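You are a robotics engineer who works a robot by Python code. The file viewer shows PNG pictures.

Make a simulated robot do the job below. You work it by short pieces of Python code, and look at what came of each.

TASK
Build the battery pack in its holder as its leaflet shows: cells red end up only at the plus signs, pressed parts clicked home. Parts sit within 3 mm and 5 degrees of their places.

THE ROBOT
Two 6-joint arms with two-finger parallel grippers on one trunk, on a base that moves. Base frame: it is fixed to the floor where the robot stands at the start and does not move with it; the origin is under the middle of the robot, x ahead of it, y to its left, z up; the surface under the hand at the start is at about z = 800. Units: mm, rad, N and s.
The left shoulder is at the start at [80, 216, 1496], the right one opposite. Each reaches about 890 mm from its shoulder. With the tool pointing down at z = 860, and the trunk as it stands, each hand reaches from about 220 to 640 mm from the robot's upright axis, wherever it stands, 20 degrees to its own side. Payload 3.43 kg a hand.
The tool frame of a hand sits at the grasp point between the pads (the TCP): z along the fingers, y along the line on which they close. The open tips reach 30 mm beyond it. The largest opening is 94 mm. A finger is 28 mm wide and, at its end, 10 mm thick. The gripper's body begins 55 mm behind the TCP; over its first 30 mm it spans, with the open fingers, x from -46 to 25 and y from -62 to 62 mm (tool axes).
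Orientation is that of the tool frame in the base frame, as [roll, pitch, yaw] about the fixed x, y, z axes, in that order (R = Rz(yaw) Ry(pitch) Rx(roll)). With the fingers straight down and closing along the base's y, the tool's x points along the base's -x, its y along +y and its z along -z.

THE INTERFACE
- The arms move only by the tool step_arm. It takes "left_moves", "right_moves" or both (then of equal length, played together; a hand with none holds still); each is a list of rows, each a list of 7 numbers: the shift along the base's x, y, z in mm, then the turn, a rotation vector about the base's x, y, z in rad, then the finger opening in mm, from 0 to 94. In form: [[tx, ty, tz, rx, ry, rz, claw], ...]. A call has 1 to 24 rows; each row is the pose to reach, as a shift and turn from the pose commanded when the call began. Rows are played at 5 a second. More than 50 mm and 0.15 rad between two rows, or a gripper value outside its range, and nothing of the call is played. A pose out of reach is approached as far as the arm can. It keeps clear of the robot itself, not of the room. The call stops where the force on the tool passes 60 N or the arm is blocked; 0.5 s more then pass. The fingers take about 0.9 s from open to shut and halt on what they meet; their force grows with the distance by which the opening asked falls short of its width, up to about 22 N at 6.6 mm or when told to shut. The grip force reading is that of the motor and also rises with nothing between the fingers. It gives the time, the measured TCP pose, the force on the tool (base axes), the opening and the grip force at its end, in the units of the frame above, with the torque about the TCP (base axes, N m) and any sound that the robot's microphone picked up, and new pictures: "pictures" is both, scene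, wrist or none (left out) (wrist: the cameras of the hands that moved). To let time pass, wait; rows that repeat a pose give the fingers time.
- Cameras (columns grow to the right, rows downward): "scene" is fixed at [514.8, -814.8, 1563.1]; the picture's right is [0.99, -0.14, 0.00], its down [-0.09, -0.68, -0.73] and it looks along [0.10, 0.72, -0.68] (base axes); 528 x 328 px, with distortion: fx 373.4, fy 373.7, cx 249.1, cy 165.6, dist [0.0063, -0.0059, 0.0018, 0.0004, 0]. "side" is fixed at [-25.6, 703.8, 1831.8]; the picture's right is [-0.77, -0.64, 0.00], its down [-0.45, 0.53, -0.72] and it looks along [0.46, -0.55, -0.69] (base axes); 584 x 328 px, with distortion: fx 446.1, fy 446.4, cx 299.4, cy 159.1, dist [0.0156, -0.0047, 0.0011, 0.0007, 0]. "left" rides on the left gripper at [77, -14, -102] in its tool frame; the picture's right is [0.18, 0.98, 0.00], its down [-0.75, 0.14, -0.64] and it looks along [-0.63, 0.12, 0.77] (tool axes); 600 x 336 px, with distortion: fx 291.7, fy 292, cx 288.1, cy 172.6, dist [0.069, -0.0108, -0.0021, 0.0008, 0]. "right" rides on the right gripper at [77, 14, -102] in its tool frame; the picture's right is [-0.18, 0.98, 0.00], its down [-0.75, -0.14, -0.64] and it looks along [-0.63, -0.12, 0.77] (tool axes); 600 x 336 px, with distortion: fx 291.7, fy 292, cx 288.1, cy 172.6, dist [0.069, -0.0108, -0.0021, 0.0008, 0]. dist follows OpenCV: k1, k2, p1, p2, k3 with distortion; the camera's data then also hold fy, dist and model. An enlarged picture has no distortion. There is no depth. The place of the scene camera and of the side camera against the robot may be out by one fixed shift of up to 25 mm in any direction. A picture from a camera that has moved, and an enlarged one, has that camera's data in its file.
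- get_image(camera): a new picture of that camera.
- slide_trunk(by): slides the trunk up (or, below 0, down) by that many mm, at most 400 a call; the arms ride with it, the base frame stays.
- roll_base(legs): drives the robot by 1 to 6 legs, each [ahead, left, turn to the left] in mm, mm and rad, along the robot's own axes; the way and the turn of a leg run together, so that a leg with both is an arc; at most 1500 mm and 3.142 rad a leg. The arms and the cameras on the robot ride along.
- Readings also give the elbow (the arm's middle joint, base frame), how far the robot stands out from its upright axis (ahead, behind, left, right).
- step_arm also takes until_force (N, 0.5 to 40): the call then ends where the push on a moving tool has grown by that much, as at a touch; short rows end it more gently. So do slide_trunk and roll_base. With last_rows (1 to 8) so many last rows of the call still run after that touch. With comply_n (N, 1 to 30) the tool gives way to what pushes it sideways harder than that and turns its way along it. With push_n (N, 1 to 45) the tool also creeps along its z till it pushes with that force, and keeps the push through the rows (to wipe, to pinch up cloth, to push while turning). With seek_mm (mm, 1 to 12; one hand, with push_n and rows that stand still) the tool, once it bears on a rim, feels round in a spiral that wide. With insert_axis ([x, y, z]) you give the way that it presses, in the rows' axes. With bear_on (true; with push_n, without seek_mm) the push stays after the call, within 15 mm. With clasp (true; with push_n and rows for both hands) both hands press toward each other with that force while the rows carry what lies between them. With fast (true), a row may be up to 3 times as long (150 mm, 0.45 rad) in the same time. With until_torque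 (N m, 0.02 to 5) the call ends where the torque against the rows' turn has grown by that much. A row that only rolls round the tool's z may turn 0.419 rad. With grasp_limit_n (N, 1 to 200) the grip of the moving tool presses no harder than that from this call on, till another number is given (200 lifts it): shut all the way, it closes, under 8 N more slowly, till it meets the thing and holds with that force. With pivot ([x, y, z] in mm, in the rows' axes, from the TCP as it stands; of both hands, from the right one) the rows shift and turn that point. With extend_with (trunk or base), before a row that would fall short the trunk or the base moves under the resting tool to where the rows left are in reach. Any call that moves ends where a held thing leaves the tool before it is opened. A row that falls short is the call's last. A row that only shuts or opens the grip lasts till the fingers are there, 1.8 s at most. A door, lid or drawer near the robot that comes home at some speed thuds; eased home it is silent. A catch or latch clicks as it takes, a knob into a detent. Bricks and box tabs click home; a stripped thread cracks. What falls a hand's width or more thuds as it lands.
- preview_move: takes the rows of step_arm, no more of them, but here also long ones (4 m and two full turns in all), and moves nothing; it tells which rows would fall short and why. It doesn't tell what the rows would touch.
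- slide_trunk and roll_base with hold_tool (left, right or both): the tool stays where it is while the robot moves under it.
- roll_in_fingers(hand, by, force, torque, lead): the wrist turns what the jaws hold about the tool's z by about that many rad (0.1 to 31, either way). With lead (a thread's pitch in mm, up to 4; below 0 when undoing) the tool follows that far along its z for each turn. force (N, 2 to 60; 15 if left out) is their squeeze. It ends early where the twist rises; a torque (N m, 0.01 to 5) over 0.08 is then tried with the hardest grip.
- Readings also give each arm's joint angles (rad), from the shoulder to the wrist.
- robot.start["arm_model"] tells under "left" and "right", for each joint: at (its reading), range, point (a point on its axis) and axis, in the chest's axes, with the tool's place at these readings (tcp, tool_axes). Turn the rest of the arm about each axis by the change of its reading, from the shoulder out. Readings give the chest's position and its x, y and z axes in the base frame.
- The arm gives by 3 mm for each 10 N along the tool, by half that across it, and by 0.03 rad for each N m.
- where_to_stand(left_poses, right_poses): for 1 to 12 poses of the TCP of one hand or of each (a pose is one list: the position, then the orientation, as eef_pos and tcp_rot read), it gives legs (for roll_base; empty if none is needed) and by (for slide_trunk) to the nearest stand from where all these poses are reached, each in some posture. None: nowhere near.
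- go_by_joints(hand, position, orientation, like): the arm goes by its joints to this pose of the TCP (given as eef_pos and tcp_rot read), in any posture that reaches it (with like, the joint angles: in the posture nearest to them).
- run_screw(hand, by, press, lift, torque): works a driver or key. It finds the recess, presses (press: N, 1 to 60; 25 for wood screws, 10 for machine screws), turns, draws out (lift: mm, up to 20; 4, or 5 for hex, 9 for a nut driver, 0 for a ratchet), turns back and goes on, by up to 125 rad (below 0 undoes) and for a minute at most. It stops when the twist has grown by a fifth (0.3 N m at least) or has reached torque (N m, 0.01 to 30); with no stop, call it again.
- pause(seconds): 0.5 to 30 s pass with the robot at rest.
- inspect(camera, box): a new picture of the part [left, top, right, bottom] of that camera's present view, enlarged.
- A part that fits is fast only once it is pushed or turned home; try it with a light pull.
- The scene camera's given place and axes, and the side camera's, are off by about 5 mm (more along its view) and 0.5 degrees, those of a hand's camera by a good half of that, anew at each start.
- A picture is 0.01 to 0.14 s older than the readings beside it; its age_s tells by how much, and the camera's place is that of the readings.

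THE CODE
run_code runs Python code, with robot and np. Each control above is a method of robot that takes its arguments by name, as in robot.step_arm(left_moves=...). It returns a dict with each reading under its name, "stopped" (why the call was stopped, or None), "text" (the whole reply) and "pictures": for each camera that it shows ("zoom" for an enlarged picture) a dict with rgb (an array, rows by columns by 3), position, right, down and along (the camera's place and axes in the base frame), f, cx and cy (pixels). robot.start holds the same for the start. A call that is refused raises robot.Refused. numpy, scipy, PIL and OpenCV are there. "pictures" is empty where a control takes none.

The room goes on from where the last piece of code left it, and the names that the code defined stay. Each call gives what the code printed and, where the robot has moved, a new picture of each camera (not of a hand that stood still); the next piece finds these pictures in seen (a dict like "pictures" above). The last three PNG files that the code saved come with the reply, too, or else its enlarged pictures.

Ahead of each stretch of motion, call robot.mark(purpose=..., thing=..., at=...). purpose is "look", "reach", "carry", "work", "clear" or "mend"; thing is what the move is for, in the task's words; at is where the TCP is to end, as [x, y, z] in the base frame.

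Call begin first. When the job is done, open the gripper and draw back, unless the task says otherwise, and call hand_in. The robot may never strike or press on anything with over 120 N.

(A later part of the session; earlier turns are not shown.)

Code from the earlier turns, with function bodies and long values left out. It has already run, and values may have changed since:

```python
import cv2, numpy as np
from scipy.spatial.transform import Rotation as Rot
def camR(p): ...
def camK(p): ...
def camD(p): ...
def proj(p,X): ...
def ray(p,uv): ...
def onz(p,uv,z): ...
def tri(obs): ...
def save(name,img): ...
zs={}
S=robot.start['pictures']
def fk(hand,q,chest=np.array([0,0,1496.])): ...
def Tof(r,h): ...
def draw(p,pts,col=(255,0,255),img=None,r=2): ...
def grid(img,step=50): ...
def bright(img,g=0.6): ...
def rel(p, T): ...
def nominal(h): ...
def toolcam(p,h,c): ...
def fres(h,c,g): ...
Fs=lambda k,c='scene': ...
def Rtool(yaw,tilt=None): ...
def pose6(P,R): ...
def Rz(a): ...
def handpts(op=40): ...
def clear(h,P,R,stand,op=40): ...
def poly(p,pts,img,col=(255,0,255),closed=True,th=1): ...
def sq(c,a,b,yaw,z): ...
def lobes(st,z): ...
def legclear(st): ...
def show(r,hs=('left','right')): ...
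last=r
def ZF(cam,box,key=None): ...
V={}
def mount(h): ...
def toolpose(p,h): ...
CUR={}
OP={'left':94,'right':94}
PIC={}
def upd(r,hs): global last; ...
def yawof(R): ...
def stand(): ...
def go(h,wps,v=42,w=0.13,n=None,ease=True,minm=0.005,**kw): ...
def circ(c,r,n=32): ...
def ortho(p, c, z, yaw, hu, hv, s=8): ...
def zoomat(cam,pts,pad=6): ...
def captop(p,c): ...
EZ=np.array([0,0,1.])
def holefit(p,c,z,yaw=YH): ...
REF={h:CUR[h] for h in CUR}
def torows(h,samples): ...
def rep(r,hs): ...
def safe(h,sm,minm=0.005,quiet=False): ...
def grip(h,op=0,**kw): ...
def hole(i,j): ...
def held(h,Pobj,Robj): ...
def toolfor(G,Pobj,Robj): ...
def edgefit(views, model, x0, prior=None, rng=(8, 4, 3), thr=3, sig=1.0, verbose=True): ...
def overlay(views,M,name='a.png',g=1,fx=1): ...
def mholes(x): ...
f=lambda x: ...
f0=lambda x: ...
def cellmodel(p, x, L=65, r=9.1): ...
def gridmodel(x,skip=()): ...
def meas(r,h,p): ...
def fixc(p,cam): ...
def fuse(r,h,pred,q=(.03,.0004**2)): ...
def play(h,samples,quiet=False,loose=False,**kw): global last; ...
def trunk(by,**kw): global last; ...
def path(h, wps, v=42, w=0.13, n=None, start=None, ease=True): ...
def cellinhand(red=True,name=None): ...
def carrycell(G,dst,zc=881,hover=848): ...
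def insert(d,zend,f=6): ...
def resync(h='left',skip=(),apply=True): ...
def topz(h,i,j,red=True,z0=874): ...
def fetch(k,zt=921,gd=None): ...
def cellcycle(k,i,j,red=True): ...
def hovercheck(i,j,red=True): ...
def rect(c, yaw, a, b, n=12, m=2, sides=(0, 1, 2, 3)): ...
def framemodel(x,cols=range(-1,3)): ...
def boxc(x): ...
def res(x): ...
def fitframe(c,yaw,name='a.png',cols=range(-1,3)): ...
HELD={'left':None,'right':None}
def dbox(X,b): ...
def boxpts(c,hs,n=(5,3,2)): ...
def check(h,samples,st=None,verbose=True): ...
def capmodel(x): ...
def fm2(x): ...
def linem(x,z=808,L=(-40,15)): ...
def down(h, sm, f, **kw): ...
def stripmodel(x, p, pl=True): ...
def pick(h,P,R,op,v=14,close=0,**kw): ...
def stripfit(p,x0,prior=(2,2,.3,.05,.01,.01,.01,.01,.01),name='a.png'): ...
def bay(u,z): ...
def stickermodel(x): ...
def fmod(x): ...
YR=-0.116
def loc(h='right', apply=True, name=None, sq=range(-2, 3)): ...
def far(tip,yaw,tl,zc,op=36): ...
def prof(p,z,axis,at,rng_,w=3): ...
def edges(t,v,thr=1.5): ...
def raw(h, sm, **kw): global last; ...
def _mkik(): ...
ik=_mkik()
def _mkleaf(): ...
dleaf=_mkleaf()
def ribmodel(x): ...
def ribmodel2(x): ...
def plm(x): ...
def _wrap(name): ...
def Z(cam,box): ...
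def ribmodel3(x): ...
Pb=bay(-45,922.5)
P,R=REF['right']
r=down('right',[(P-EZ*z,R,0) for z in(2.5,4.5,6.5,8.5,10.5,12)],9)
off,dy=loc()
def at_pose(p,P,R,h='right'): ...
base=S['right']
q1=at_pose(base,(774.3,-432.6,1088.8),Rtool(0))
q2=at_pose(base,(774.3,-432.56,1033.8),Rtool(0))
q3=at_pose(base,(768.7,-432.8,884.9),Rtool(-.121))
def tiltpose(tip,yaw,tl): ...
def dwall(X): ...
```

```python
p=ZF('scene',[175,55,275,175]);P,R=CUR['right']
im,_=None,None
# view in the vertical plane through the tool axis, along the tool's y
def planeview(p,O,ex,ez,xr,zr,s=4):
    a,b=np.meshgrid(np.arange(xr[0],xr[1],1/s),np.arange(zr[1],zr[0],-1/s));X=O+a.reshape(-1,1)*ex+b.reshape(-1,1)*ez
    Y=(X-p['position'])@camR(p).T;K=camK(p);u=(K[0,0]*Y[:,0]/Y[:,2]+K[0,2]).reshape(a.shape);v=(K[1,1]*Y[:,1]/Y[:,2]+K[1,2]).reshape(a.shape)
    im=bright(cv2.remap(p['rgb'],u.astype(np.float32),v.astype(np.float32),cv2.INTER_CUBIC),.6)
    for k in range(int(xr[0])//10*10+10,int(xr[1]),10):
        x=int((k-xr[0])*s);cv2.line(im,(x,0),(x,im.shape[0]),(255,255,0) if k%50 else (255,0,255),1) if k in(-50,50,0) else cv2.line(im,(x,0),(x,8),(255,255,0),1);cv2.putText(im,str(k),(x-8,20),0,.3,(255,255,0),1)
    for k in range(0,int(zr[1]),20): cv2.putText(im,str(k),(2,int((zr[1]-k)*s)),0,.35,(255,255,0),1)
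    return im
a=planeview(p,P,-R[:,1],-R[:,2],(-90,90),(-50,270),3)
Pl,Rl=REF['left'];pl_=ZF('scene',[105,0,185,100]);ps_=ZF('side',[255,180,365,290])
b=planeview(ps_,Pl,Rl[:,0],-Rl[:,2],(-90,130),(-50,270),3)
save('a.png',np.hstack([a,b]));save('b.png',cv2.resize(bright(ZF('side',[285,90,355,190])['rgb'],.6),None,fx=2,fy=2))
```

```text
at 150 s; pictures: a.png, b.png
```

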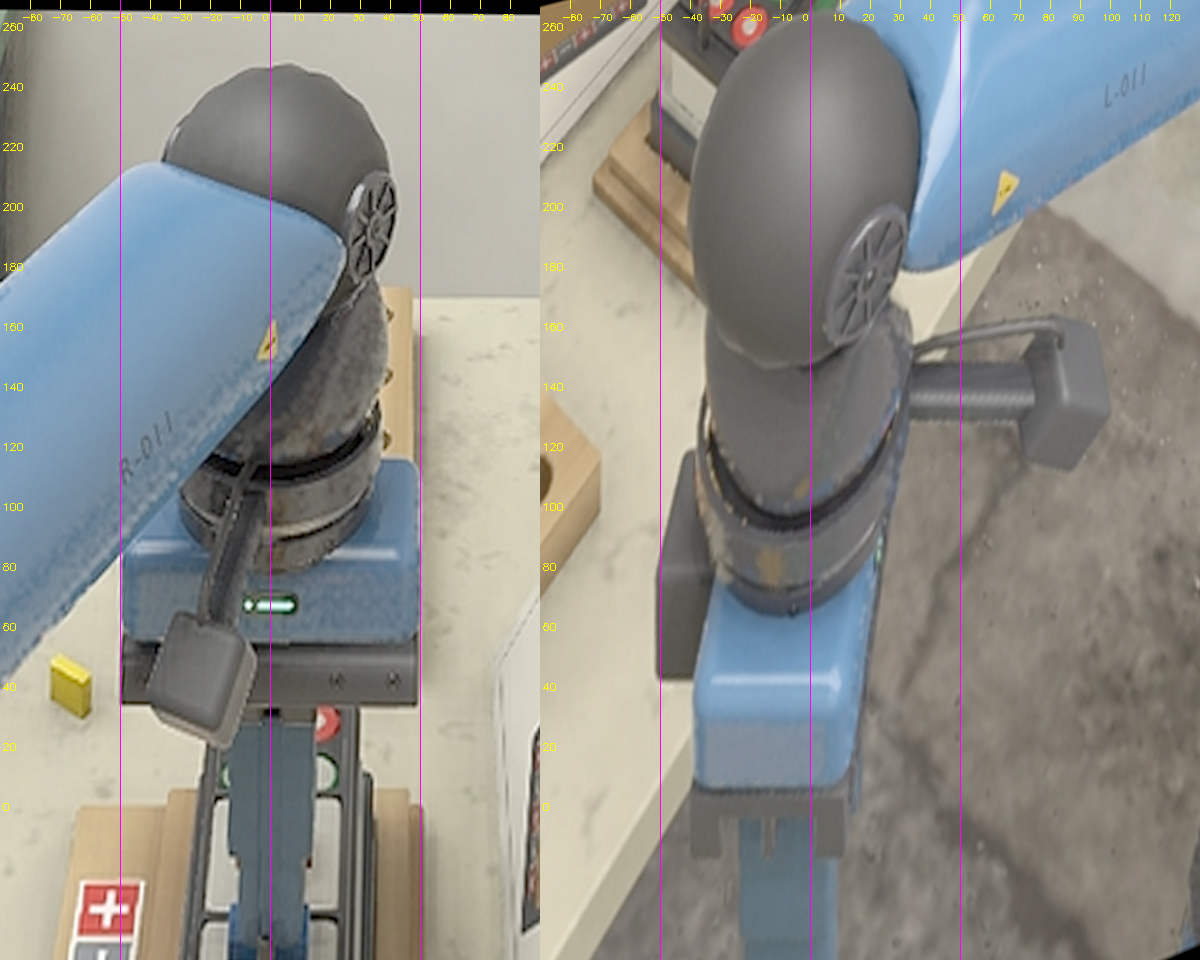

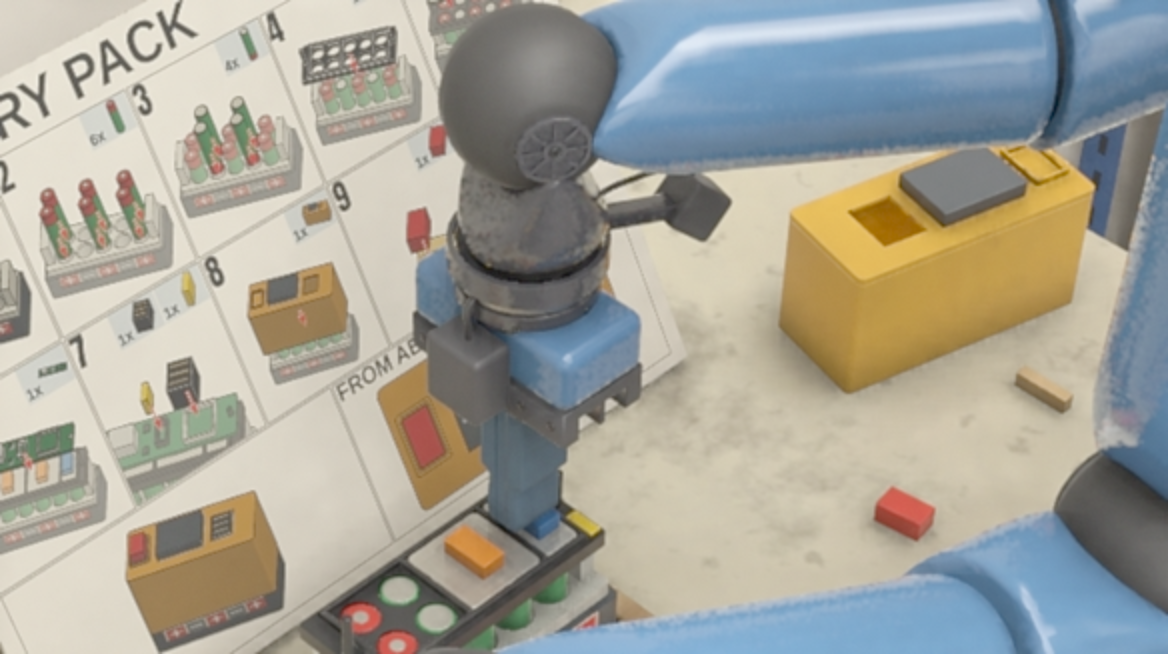

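```python
def handpts(op=40):
    pts=[];yb=max(48,op/2+16)
    for z in(-55,-85,-112):
        for x in(-25,0,25):
            for y in(-yb,0,yb): pts.append([x,y,z,0])
        for y in(-18,18): pts.append([-46,y,z,0])
    for x in(-14,14):
        for y in(-op/2-10,op/2+10): pts.append([x,y,30,0]);pts.append([x,y+np.sign(y)*6,5,0])
    return np.array(pts,float)
def clear(h,P,R,stand,op=40):
    k=ik(h,P,R,stand)
    if k is None: return None
    hp=handpts(op); s=-1 if h=='left' else 1
    hp=np.vstack([hp,[[84,s*15,-110,23],[55,s*8,-115,10],[0,0,-125,35],[0,0,-165,35],[0,0,-205,41]]])
    X=np.array(P,float)+hp[:,:3]@R.T; rr=hp[:,3]
    t=np.linspace(0,230,24)[:,None]; X=np.vstack([X,k['w']-t*k['fa'],k['el'][None]]); rr=np.r_[rr,np.linspace(34,42,24),52]
    return dict(m=k['m'],leaf=(dleaf(X)-rr).min(),wall=(dwall(X)-rr).min(),D=k['D'],q=k['q'],el=k['el'],X=X,rr=rr)
def dwall(X): return ((934.5+0.12*(X[:,1]+182))-X[:,0])*0.993
PSI=-0.2;TL=0.85
Pstage,Rfar=tiltpose((800,-385,868),PSI,TL);print(Pstage)
ax=Rz(PSI)[:,0]
wp=[((551,-85,942),Rtool(1.2),4),((545,-215,950),Rtool(.25,ax*.2),16),((600,-365,950),Rtool(-.6,ax*.45),28),((715,-425,922),Rtool(-1.3,ax*.7),38),(Pstage,Rfar,38)]
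sm=path('right',wp,w=.148,n=24,ease=False)
rows=np.array(torows('right',sm));rr=Rot.from_rotvec(np.vstack([[0,0,0],rows[:,3:6]]));print((rr[1:]*rr[:-1].inv()).magnitude().round(3),np.linalg.norm(np.diff(rows[:,:3],axis=0),axis=1).round())
check('right',sm);print(robot.preview_move(right_moves=rows.tolist())['text'])
for zc in(1441,1300,1185):
    c=clear('right',Pstage,Rfar,(156,-272,.002,zc));print(zc,c and (c['m'],c['leaf'],c['wall'],c['q'],c['el'],c['D']))
```

```text
[ 797.36 -398.03  898.32]
[0.14 0.14 0.14 0.14 0.14 0.14 0.14 0.14 0.14 0.14 0.14 0.14 0.14 0.14 0.14 0.14 0.14 0.14 0.14 0.14 0.14 0.14 0.14 0.14] [13. 14. 17. 19. 20. 21. 21. 21. 24. 27. 28. 28. 26. 22. 21. 25. 27. 28. 26. 24. 24. 26. 28.]
rows 24 joint margin 0.232@5 leaf 75@14 wall 65 {'cover': 27}
right hand would fall short: row 24 (row 24: the arm is stretched; short by 26.0 mm and 5.411 rad; another posture of the arm reaches the last pose; with extend_with the robot looks for a place from which the rows are in reach)
1441 (np.float64(0.5621648782766792), np.float64(114.73402292355536), np.float64(64.587188652451), array([-0.12,  0.64,  0.6 ,  0.89, -1.29, -1.37]), array([ 480.59, -515.8 , 1172.54]), np.float64(671.8807070202769))
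1300 (np.float64(0.3664923041764543), np.float64(114.73402292355536), np.float64(64.587188652451), array([-0.12,  0.53,  1.24,  0.85, -1.64, -1.78]), array([ 450.2 , -512.27, 1006.41]), np.float64(597.010739085453))
1185 (np.float64(0.16497573094922724), np.float64(114.73402292355536), np.float64(64.587188652451), array([-0.12,  0.61,  1.47,  0.89, -1.84, -2.02]), array([ 473.62, -514.99,  910.28]), np.float64(555.3179580411513))
at 150 s; pictures: scene, side
```

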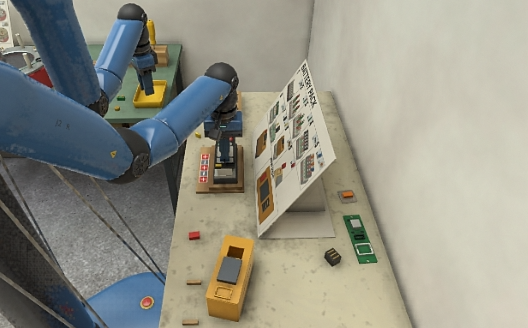

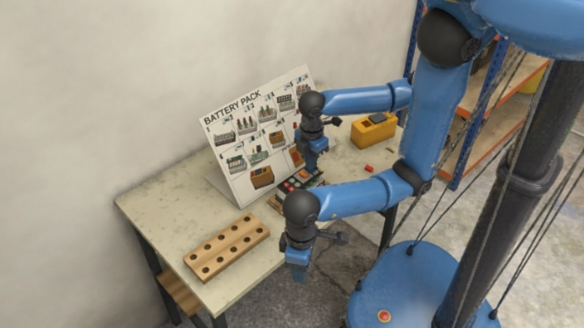

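```python
def torows(h,samples):
    P0,R0=REF[h];out=[];prev=np.zeros(3)
    for p,R,o in samples:
        v=Rot.from_matrix(R@R0.T).as_rotvec();a=np.linalg.norm(v)
        if a>1e-6:
            alt=v*(a-2*np.pi)/a
            if np.linalg.norm(alt-prev)<np.linalg.norm(v-prev): v=alt
        prev=v;out.append([*map(float,p-P0),*map(float,v),float(np.clip(o,0,94))])
    return out
# cover from both fixed cameras and the first right-hand view
cs=fixc(zs['cover'],'scene');cd=fixc(zs['s_cover'],'side')
for a,b in(((247,15),(274,202)),((346,33),(228,151)),((293,248),(393,87)),((180,222),(447,132))): print(tri([(cs,a),(cd,b)]))
OBST={'cover':((535,-405,842),-0.09,(37,82,44))}
def armpts(h,P,R,st,op):
    c=clear(h,P,R,st,op)
    if c is None: return None
    k=ik(h,P,R,st);j5=k['w']-216*k['fa'];t=np.linspace(0,1,8)[:,None]
    X=np.vstack([c['X'],k['el']+t*(j5-k['el']),k['el']+t*(k['sh']-k['el'])]);rr=np.r_[c['rr'],np.linspace(50,43,8),np.linspace(50,62,8)]
    if HELD[h] is not None: X=np.vstack([X,HELD[h]@R.T+P]);rr=np.r_[rr,np.zeros(len(HELD[h]))]
    return c['m'],X,rr
def check(h,samples,st=None,verbose=True):
    st=stand() if st is None else st;ms=[];lf=[];wl=[];ob={k:[] for k in OBST}
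    for i,(p,R,o) in enumerate(samples):
        a=armpts(h,p,R,st[i] if isinstance(st,list) else st,max(o,last[h+'_opening'] if o<1 else 0))
        if a is None: a=(-9,np.zeros((1,3)),np.zeros(1))
        m,X,rr=a;ms.append(m);lf.append((dleaf(X)-rr).min());wl.append((dwall(X)-rr).min())
        for k in OBST: ob[k].append((dbox(X,OBST[k])-rr).min())
    if verbose: print('rows',len(samples),'joint margin %.3f@%d leaf %.0f@%d wall %.0f@%d'%(min(ms),int(np.argmin(ms)),min(lf),int(np.argmin(lf)),min(wl),int(np.argmin(wl))),{k:(round(min(v)),int(np.argmin(v))) for k,v in ob.items()})
    return min(ms),min([min(lf)]+[min(v) for v in ob.values()]),min(wl)
LOW=(156,-272,.002,1190);DZ=1441-1190
Pst,Rfar=tiltpose((860,-250,880),PSI,TL);Pgr,_=tiltpose((879.4,-172,802),PSI,TL)
ent=path('right',[(Pgr+EZ*22-Rz(PSI)[:,1]*12,Rfar,38),(Pgr,Rfar,38)],v=10,start=(Pst,Rfar));check('right',ent,LOW)
check('right',[(Pst+EZ*z,Rfar,38) for z in np.linspace(0,DZ,26)],[(156,-272,.002,1190+z) for z in np.linspace(0,DZ,26)])
wp=[((551,-85,942),Rtool(1.2),4),((560,-200,975),Rtool(.35,ax*.35),16),((640,-290,1060),Rtool(-.5,ax*.65),28),((770,-290,1150),Rtool(-1.2,ax*.8),38),(Pst+EZ*DZ,Rfar,38)]
sm=path('right',wp,w=.148,n=24,ease=False);check('right',sm)
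rows=np.array(torows('right',sm));rr=Rot.from_rotvec(np.vstack([[0,0,0],rows[:,3:6]]));print((rr[1:]*rr[:-1].inv()).magnitude().round(3),np.linalg.norm(np.diff(rows[:,:3],axis=0),axis=1).round())
print([round(armpts('right',p,R,stand(),o)[0],2) for p,R,o in sm]);print(robot.preview_move(right_moves=rows.tolist())['text'])
```

```text
(array([ 535.64, -314.7 ,  872.46]), [5.103913752958618, 5.103913752958288])
(array([ 597.02, -340.12,  872.64]), [1.806079496100647, 1.806079496100594])
(array([ 545.19, -484.66,  871.37]), [2.7207316420838543, 2.7207316420839374])
(array([ 482.38, -460.54,  874.52]), [4.3877206389973855, 4.387720638997502])
rows 13 joint margin 0.434@0 leaf 35@12 wall 11@12 {'cover': (28, 0)}
rows 26 joint margin 0.418@0 leaf 34@14 wall 21@0 {'cover': (26, 0)}
rows 24 joint margin 0.179@16 leaf 47@19 wall 21@23 {'cover': (109, 10)}
[0.14 0.14 0.14 0.14 0.14 0.14 0.14 0.14 0.14 0.14 0.14 0.14 0.14 0.14 0.14 0.14 0.14 0.14 0.14 0.14 0.14 0.14 0.14 0.14] [15. 16. 18. 19. 20. 20. 19. 18. 22. 25. 26. 26. 24. 23. 29. 34. 35. 32. 26. 23. 23. 23. 22.]
[np.float64(0.31), np.float64(0.26), np.float64(0.25), np.float64(0.25), np.float64(0.25), np.float64(0.27), np.float64(0.29), np.float64(0.31), np.float64(0.31), np.float64(0.29), np.float64(0.26), np.float64(0.24), np.float64(0.22), np.float64(0.21), np.float64(0.21), np.float64(0.19), np.float64(0.18), np.float64(0.18), np.float64(0.2), np.float64(0.24), np.float64(0.27), np.float64(0.31), np.float64(0.36), np.float64(0.41)]
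every row is in reach
at 150 s; pictures: scene, side
```

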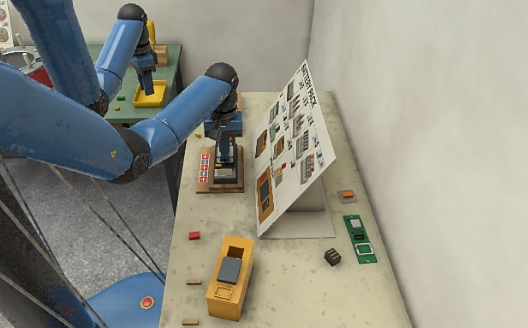

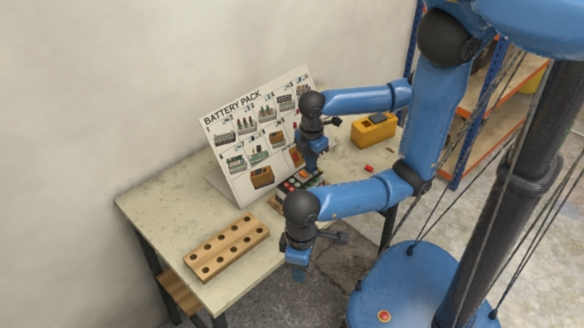

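```python
OBST={'cover':((540,-400,836),-0.35,(36,80,38)),'covertop':((539,-404,842),-0.35,(22,30,43))}
Pst,Rfar=tiltpose((856,-246,880),PSI,TL)
ent=path('right',[(Pgr+EZ*22-Rz(PSI)[:,1]*12,Rfar,38),(Pgr,Rfar,38)],v=10,start=(Pst,Rfar));check('right',ent,LOW)
check('right',[(Pst+EZ*z,Rfar,38) for z in np.linspace(0,DZ,26)],[(156,-272,.002,1190+z) for z in np.linspace(0,DZ,26)])
wp=[((551,-85,944),Rtool(1.2),4),((562,-205,980),Rtool(.35,ax*.35),16),((650,-292,1075),Rtool(-.5,ax*.65),28),((795,-280,1155),Rtool(-1.2,ax*.8),38),(Pst+EZ*DZ,Rfar,38)]
sm=path('right',wp,w=.148,n=24,ease=False)
robot.mark(purpose='reach',thing='orange strip',at=Pgr.tolist())
r=play('right',safe('right',sm));print(r['right_joint angles'],r['right_elbow'],r['chest position'])
```

```text
rows 13 joint margin 0.433@0 leaf 35@12 wall 11@12 {'cover': (37, 0), 'covertop': (28, 0)}
rows 26 joint margin 0.416@0 leaf 29@14 wall 26@0 {'cover': (35, 0), 'covertop': (27, 0)}
rows 24 joint margin 0.169@15 leaf 42@17 wall 26@23 {'cover': (117, 9), 'covertop': (151, 10)}
t 154.9 stopped: None
  right [ 853.3 -259.1 1160.9] yaw -1.770 z-axis [ 149.  737. -660.] F [1.0, 0.1, 1.4] T [0.02, 0.0, 0.01] op 38.2 0.0
    resid [-0.2 -0.1 -1.2] [2. 0. 2.]
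[-0.127, 0.787, 0.0, 1.168, 0.794, -1.595, 2.068] [517.3, -450.4, 1211.9] [156.9, -270.8, 1440.8]
at 155 s; pictures: scene, right, side
```

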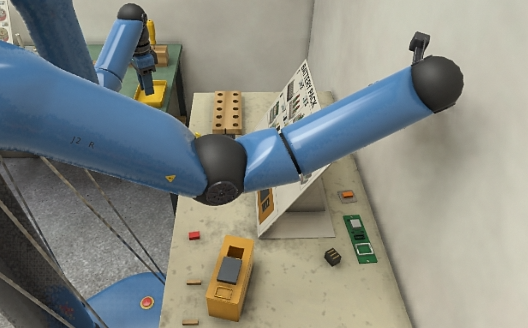

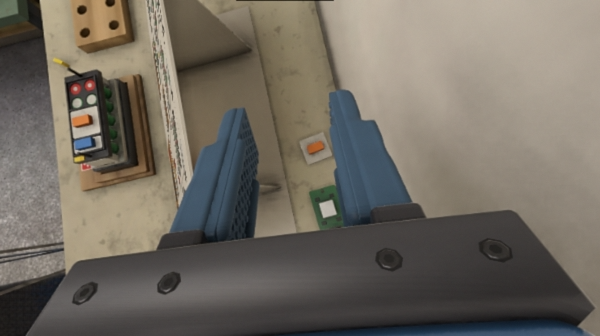

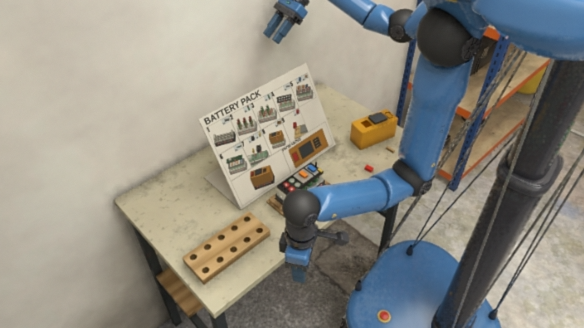

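```python
a=ZF('right',[50,55,170,195]);b=ZF('right',[285,30,385,230]);save('a.png',cv2.resize(np.hstack([bright(a['rgb'],.6),bright(b['rgb'],.6)]),None,fx=1.3,fy=1.3))
print(onz(PIC['right'],[(316,5),(331,80)],798))
robot.mark(purpose='reach',thing='orange strip',at=Pgr.tolist())
r=trunk(-251)
```

```text
[[961.54  68.7  798.  ]
 [940.35 -70.1  798.  ]]
left (array([0.2 , 1.03, 0.88]), array([ 0.,  0., -0.]))
right (array([-0.  , -0.82, -0.1 ]), array([ 0., -0.,  0.]))
t 158.6 stopped: None
  left [334.9 245.6 699.5] yaw 0.449 z-axis [   -1.     1. -1000.] F [0.6, 0.1, -0.5] T [0.03, -0.01, 0.03] op 27.7 0.0
  right [ 853.3 -259.4  909.9] yaw -1.769 z-axis [ 148.  737. -659.] F [-0.4, 0.2, 0.8] T [0.02, -0.03, 0.02] op 38.2 0.0
chest [156.0, -271.7, 1192.8]
at 159 s; pictures: scene, right, left, side, a.png
```

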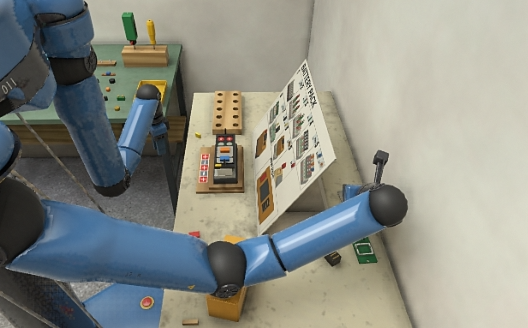

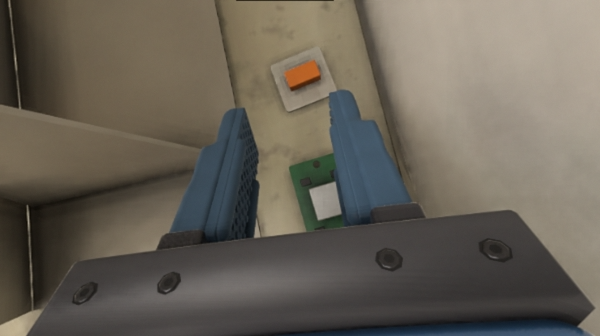

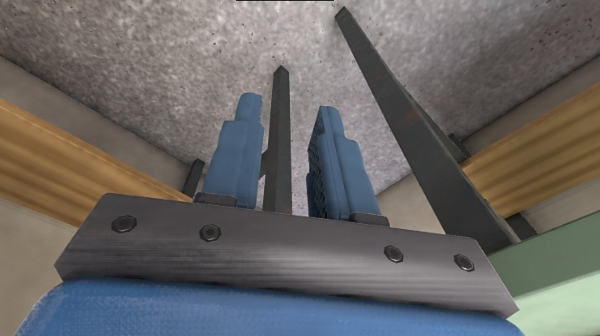

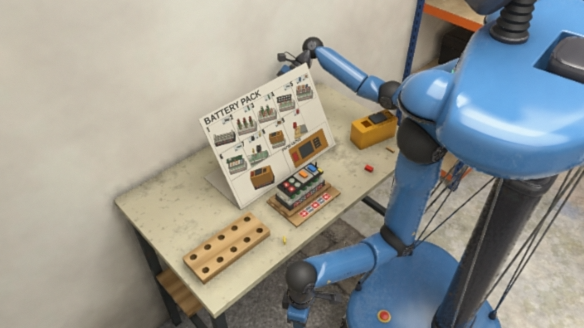

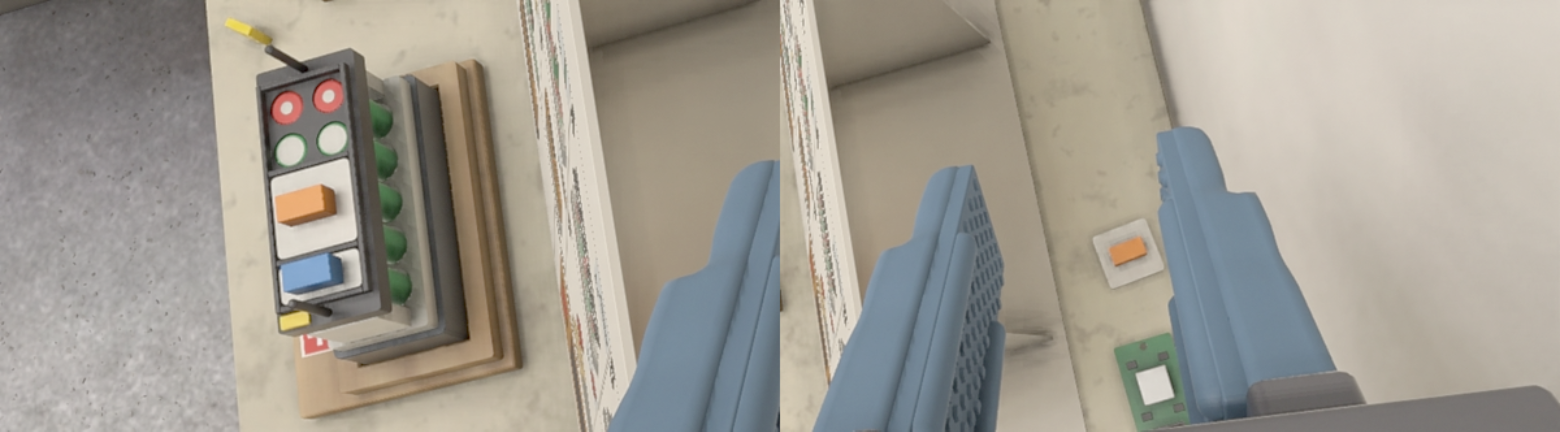

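```python
p=ZF('right',[255,38,345,120]);V['Ro2b']=p
print(onz(PIC['right'],[(354,2),(405,185)],798),dwall(onz(PIC['right'],[(354,2),(405,185)],798)))
x2=edgefit([p],lambda x:stripmodel(x,p),[879.4,-173.1,800.3,.02,21.85,21.85,13,6.8,9.3],prior=[3,3,1,.05,.02,.02,.02,.02,.02],rng=(14,8,4,3))
overlay([p],stripmodel(x2,p),'a.png',g=.7,fx=1.5)
V['Rb4']=ZF('right',[280,145,360,235]);save('b.png',bright(V['Rb4']['rgb'],.7))
```

```text
[[ 937.49 -126.78  798.  ]
 [ 920.89 -280.43  798.  ]] [3.61 1.78]
Traceback (most recent call last):
  File "code98", line 4, in <module>
    x2=edgefit([p],lambda x:stripmodel(x,p),[879.4,-173.1,800.3,.02,21.85,21.85,13,6.8,9.3],prior=[3,3,1,.05,.02,.02,.02,.02,.02],rng=(14,8,4,3))
  File "code28", line 22, in edgefit
    o=least_squares(res,x,loss='soft_l1' if R_>4 else 'cauchy',f_scale=.7,x_scale='jac');x=o.x
  File "code28", line 19, in res
    M=model(x);o=[((proj(views[vi],M[ci][0][id_])-q)*n).sum(1) for vi,ci,id_,q,n in obs]
                                   ~^^^^
IndexError: list index out of range
at 159 s; pictures: 362_zoom.png
```

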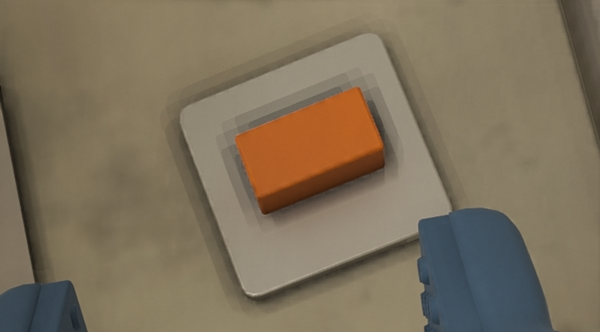

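```python
pl=onz(p,[(177,106),(378,30),(458,224),(248,301)],800.3);print(pl,pl.mean(0))
def stripm(x,sides=(0,1,2,3),hs=(0,1,2,3)):
    c=np.array(x[:3]);return [(e,0) for e in rect(c,x[3],21.95,21.95,14,4,sides)+rect(c+EZ*x[4],x[3],12.95,6.85,12,1.5,hs)]
x2=edgefit([p],stripm,[*pl.mean(0),.02,9.3],prior=[3,3,1,.05,1],rng=(6,4,3))
overlay([p],stripm(x2),'a.png',g=.7,fx=1.5)
V['Rb4']=ZF('right',[280,145,360,235]);save('b.png',bright(V['Rb4']['rgb'],.7))
```

```text
[[ 856.17 -151.31  800.3 ]
 [ 899.02 -151.8   800.3 ]
 [ 899.74 -195.96  800.3 ]
 [ 856.62 -195.67  800.3 ]] [ 877.89 -173.68  800.3 ]
fit [877.744, -172.315, 798.231, 0.02, 9.093] n 107 med 0.23
at 159 s; pictures: a.png, b.png
```

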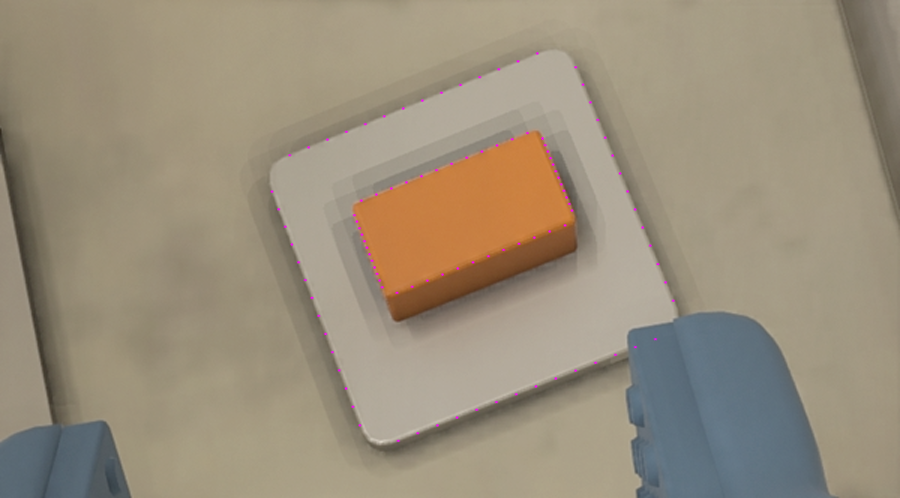

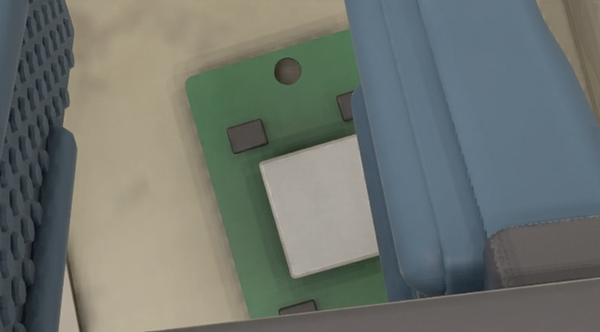

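```python
Up=Rz(PSI)[:,1];Vp=Rz(PSI)[:,0]
tip=np.r_[x2[:2],801.0]+Up*0.6;Pgr,_=tiltpose(tip,PSI,TL)
sm=path('right',[(Pgr+EZ*34-Up*16,Rfar,38,26),(Pgr+EZ*17,Rfar,38,12)]);r=play('right',safe('right',sm));print(r['right_joint angles'],r['chest position'])
p=ZF('right',[225,85,355,205]);V['Ro2c']=p
x3=edgefit([p],lambda x:stripm(x,(1,3)),x2,prior=[3,3,1.5,.05,.1],rng=(10,6,4,3))
overlay([p],stripm(x3),'a.png',g=.7,fx=1.5)
```

```text
rows 6 joint margin 0.474@0 leaf 32@5 wall 13@4 {'cover': (42, 0), 'covertop': (32, 0)}
t 160.0 stopped: None
  right [ 875.1 -184.8  848. ] yaw -1.771 z-axis [ 149.  737. -660.] F [-0.7, -0.5, -0.3] T [0.02, -0.02, 0.0] op 38.2 0.1
    resid [-0.3 -0.1 -0.8] [ 2.  1. -0.]
[-0.243, 0.899, 0.0, 0.749, 0.784, -1.297, 1.934] [156.3, -271.7, 1192.7]
fit [876.569, -173.227, 799.028, 0.025, 9.12] n 78 med 0.35
at 160 s; pictures: scene, right, side, a.png
```

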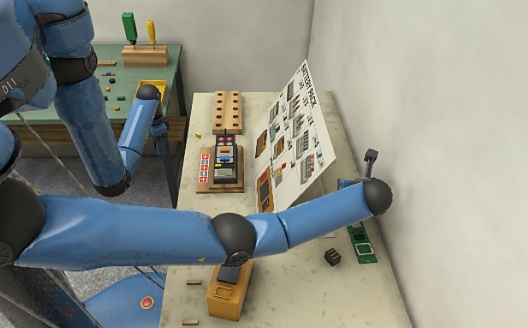

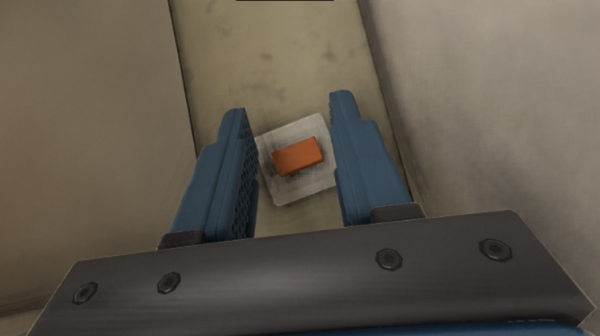

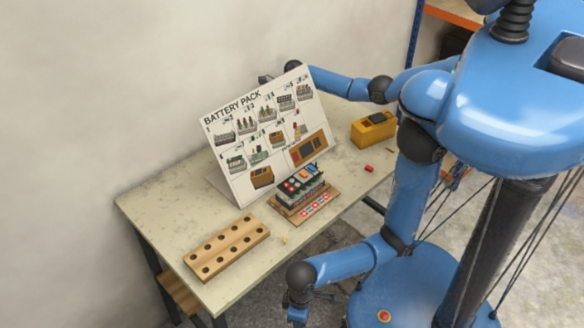

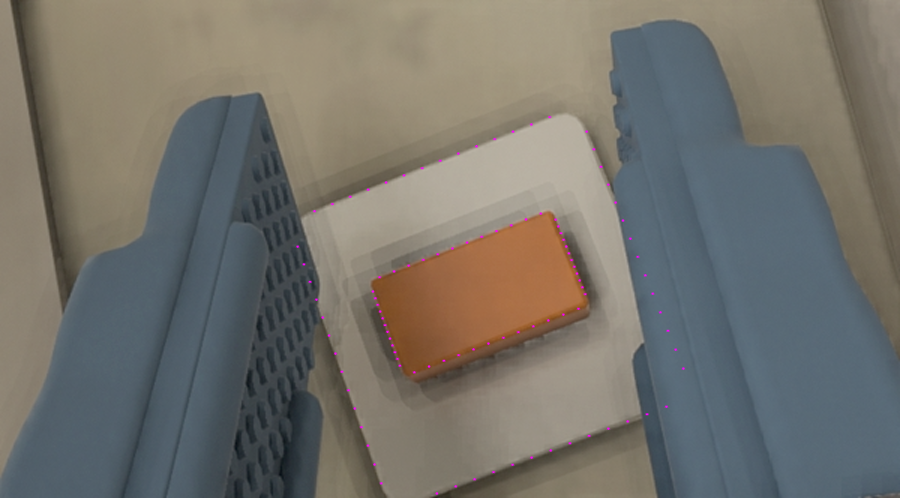

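```python
tip=np.r_[x3[:2],799.0]+Up*0.5;Pg0,_=tiltpose(tip,PSI,TL)
sm=[(Pg0+EZ*z,Rfar,38) for z in(14,9,5.5,3.5,2,.7,-.6,-2)];safe('right',sm)
r=down('right',sm,3);print(REF['right'][0]-Pg0)
p=ZF('right',[225,85,355,215])
x4=edgefit([p],lambda x:stripm(x,(1,3)),x3,prior=[3,3,1.5,.05,.1],rng=(10,6,4,3));overlay([p],stripm(x4),'a.png',g=.7,fx=1.5)
P,R=CUR['right'];print('corner - plate',(P+R@[-14,0,30]-x4[:3])@Rz(PSI))
```

```text
rows 8 joint margin 0.639@7 leaf 34@0 wall 14@0 {'cover': (52, 7), 'covertop': (49, 7)}
t 161.9 stopped: stopped in row 7 (right hand): the force on the tool changed by as much as was asked; the commanded pose now lies on the row's line, as far along as the tool got
  right [ 874. -185.  833.] yaw -1.772 z-axis [ 150.  737. -660.] F [0.3, -0.6, 0.7] T [0.0, 0.0, 0.01] op 38.2 0.1
    stopped in row 7 (right hand): the force on the tool changed by as much as was asked; the commanded pose now lies on the row's line, as far along as the tool got
    resid [0.  0.8 5.7] [ 1.  1. -1.]
[0.   0.   3.71]
fit [876.743, -172.924, 798.042, 0.025, 9.116] n 74 med 0.39
corner - plate [-0.11  0.17  4.67]
at 162 s; pictures: scene, right, side, a.png
```

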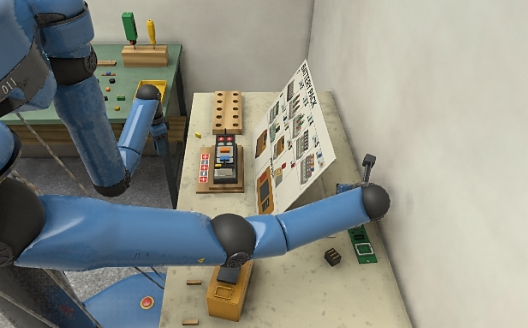

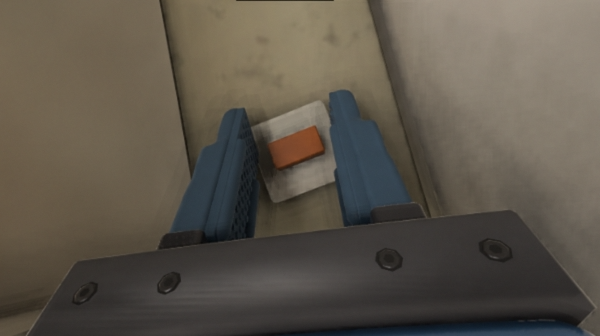

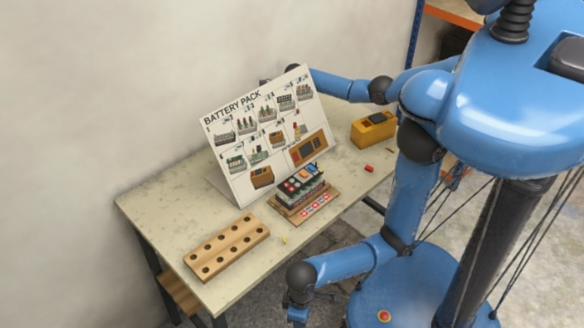

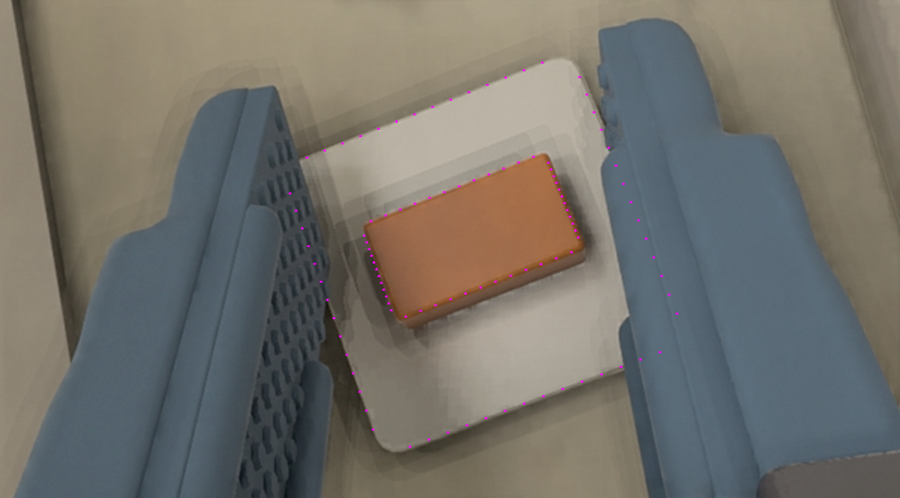

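```python
P,R=REF['right'];r=play('right',[(P+EZ*.4,R,30),(P+EZ*.4,R,0)])
p=ZF('right',[225,85,355,215])
save('b.png',cv2.resize(bright(p['rgb'],.7),None,fx=1.5,fy=1.5))
def stripm2(x):
    c=np.array(x[:3]);R=Rz(x[3])@Rot.from_rotvec([x[4],x[5],0]).as_matrix();L=lambda a,b,n=14:c+np.linspace(a,b,n)@R.T
    return [(L([-10,21.95,0],[14,21.95,0]),0),(L([-12,-21.95,0],[8,-21.95,0]),0),(L([-10,6.85,9.2],[10,6.85,9.2]),0),(L([-10,-6.85,9.2],[9,-6.85,9.2]),0)]
```

```text
t 162.9 stopped: None
  right [ 874.1 -185.5  833.4] yaw -1.771 z-axis [ 150.  736. -660.] F [-0.4, 0.4, 0.3] T [-0.04, 0.01, -0.02] op 25.1 22.3
    resid [0.2 0.8 0. ] [ 1. -0. -2.]
at 163 s; pictures: scene, right, side, b.png
```

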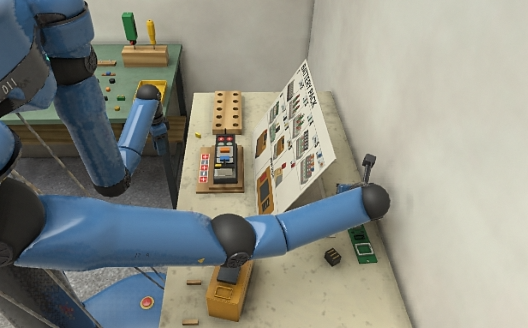

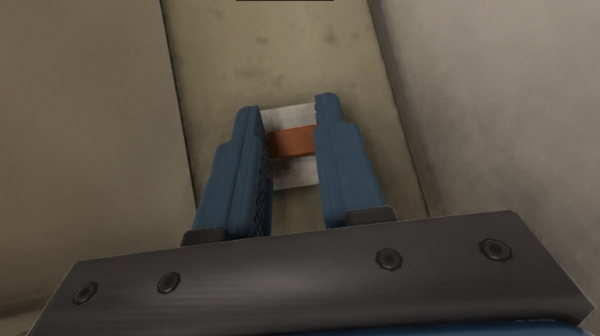

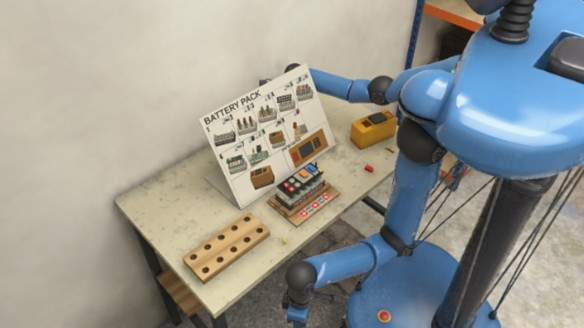

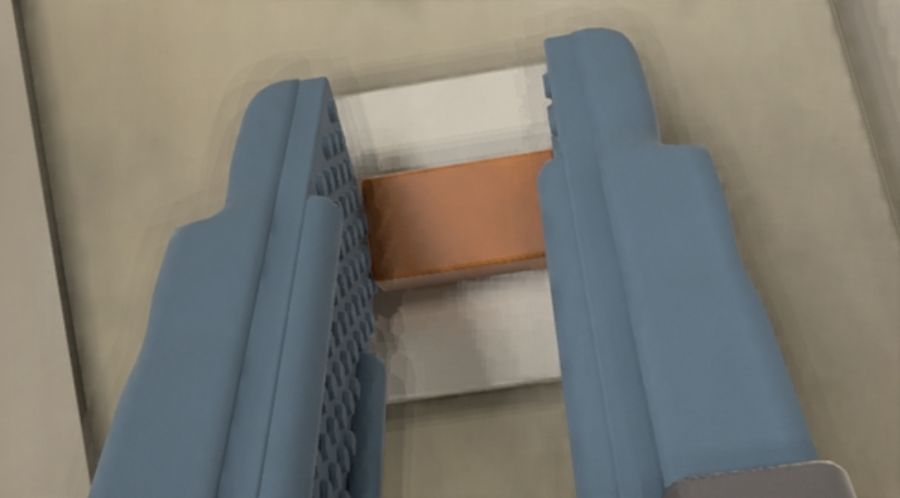

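```python
a=onz(p,[(290,54),(310,260)],798.5);print(a,a.mean(0))
P,R=CUR['right'];corner=P+R@[-14,0,30];c0=a.mean(0);c0=c0-Vp*((c0-corner)@Vp)
x5=edgefit([p],stripm2,[*c0,PSI,0,0],prior=[.3,2,.3,.05,.001,.0001],rng=(6,4,3));overlay([p],stripm2(x5)+[(np.array([P+R@[-14,y,30] for y in(-13,-12,12,13)]),0)],'a.png',g=.7,fx=1.5)
print('strip - corner',(x5[:3]-corner)@Rz(PSI))
```

```text
[[ 879.25 -147.35  798.5 ]
 [ 869.07 -190.39  798.5 ]] [ 874.16 -168.87  798.5 ]
fit [877.345, -169.937, 799.802, -0.2, 0.0, 0.0] n 60 med 0.44
strip - corner [ 0.08  2.62 -3.32]
at 163 s; pictures: a.png
```

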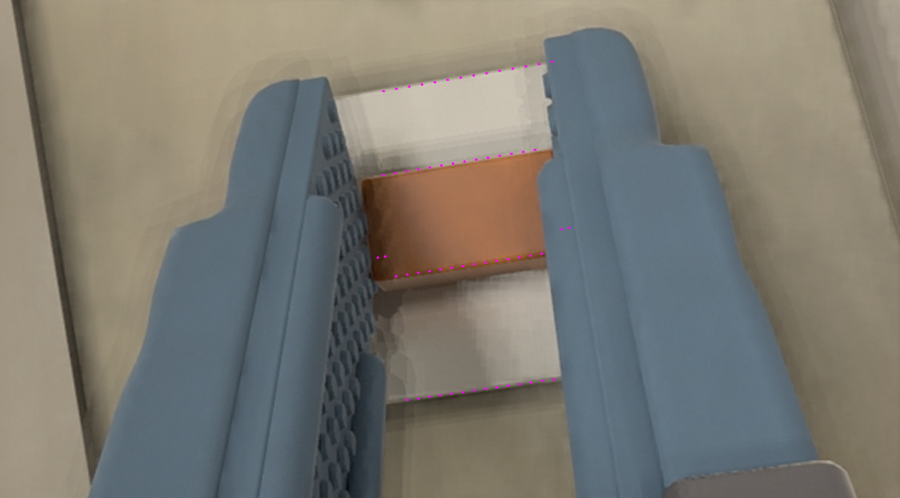

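```python
G2=held('right',x5[:3],Rz(x5[3]));HELD['right']=boxpts([0,0,0],(22,22,2),(3,3,2))@G2[1].T+G2[0]
P,R=REF['right'];robot.mark(purpose='carry',thing='orange strip',at=[*bay(24,912).tolist()])
sm=path('right',[(P+EZ*14,R,0,10),(P+EZ*42-Up*22,R,0,22),(Pst,R,0,30)]);r=play('right',safe('right',sm))
p=ZF('right',[225,85,355,215]);P,R=CUR['right']
x6=edgefit([p],stripm2,[*(P+R@G2[0]),PSI,0,0],prior=[.3,2,.3,.05,.02,.0001],rng=(6,4,3));overlay([p],stripm2(x6),'a.png',g=.7,fx=1.5);print(R.T@(x6[:3]-P)-G2[0])
```

```text
rows 7 joint margin 0.420@6 leaf 33@1 wall 14@0 {'cover': (37, 6), 'covertop': (29, 6)}
t 164.7 stopped: None
  right [ 853.  -259.1  910.5] yaw -1.772 z-axis [ 150.  737. -660.] F [0.2, 0.6, -0.9] T [0.03, 0.01, -0.02] op 25.1 21.4
    resid [-1.4 -0.1  0.8] [ 2.  0. -2.]
fit [856.226, -243.698, 877.289, -0.206, 0.003, -0.0] n 58 med 0.29
[ 0.14  0.05 -0.44]
at 165 s; pictures: scene, right, side, a.png
```

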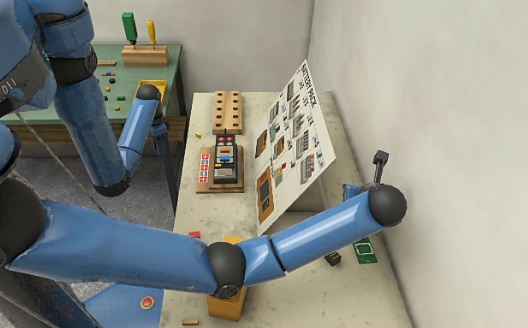

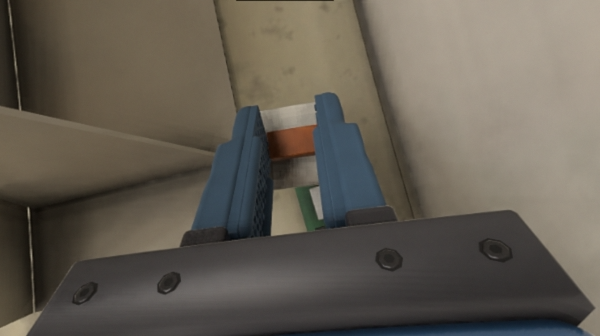

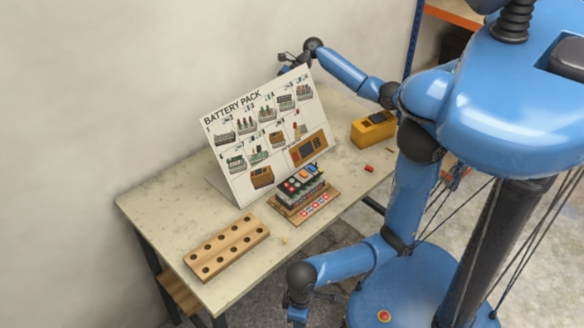

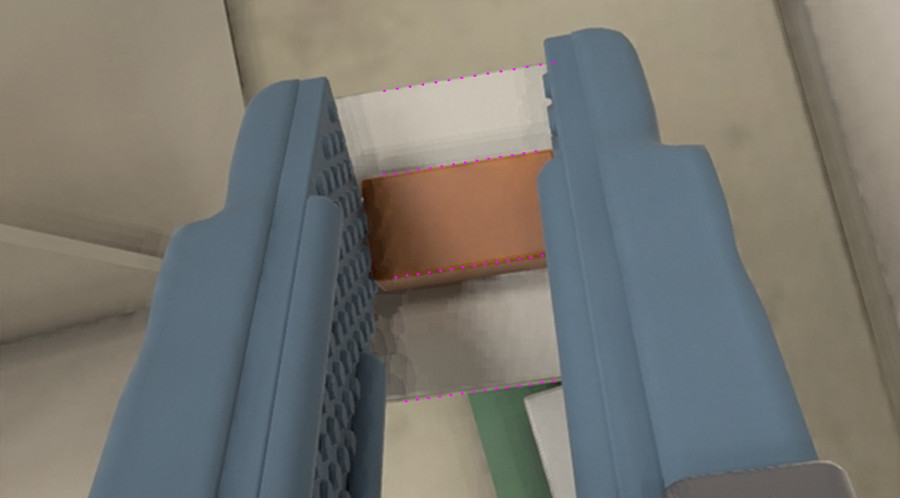

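```python
Pt,Rt=toolfor(G2,bay(36,887),Rz(YR));print(Pt)
P,R=REF['right'];st=(156,-272,.002,1441)
wp=[((745,-225,1152),R,0,44),((640,-140,1075),None,0,44),(Pt+[6,-24,52],Rt,0,40),(Pt+EZ*16,Rt,0,22),(Pt,Rt,0,11)]
sm=path('right',wp,start=(P+EZ*251,R));m=check('right',sm,st);assert m[0]>.05 and m[1]>25
r=trunk(251)
r=play('right',safe('right',path('right',wp)))
p=ZF('right',[215,70,400,280]);save('a.png',cv2.resize(bright(p['rgb'],.55),None,fx=2,fy=2))
```

```text
[560.63  -2.5  920.64]
rows 15 joint margin 0.329@2 leaf 51@2 wall 56@0 {'cover': (173, 14), 'covertop': (182, 14)}
left (array([-0.32,  0.29, -0.31]), array([ 0.,  0., -0.]))
right (array([ 0.19,  0.21, -0.31]), array([ 0., -0., -0.]))
t 168.2 stopped: None
  left [334.8 245.7 950.3] yaw 0.448 z-axis [   -2.     2. -1000.] F [-0.4, 0.0, -0.2] T [-0.01, -0.01, -0.02] op 27.7 0.0
  right [ 853.1 -259.  1161.4] yaw -1.772 z-axis [ 150.  737. -659.] F [-0.2, -0.6, 0.7] T [0.0, 0.02, 0.02] op 25.1 22.1
chest [156.8, -270.6, 1440.6]
rows 15 joint margin 0.325@2 leaf 52@2 wall 56@0 {'cover': (172, 14), 'covertop': (181, 14)}
t 171.6 stopped: None
  right [560.8  -2.4 920.5] yaw -1.687 z-axis [  87.  746. -660.] F [-0.6, 0.8, -0.2] T [0.01, 0.03, 0.01] op 25.1 22.1
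    resid [ 0.4  0.4 -0.3] [-3.  1.  3.]
at 172 s; pictures: scene, right, left, side, a.png
```

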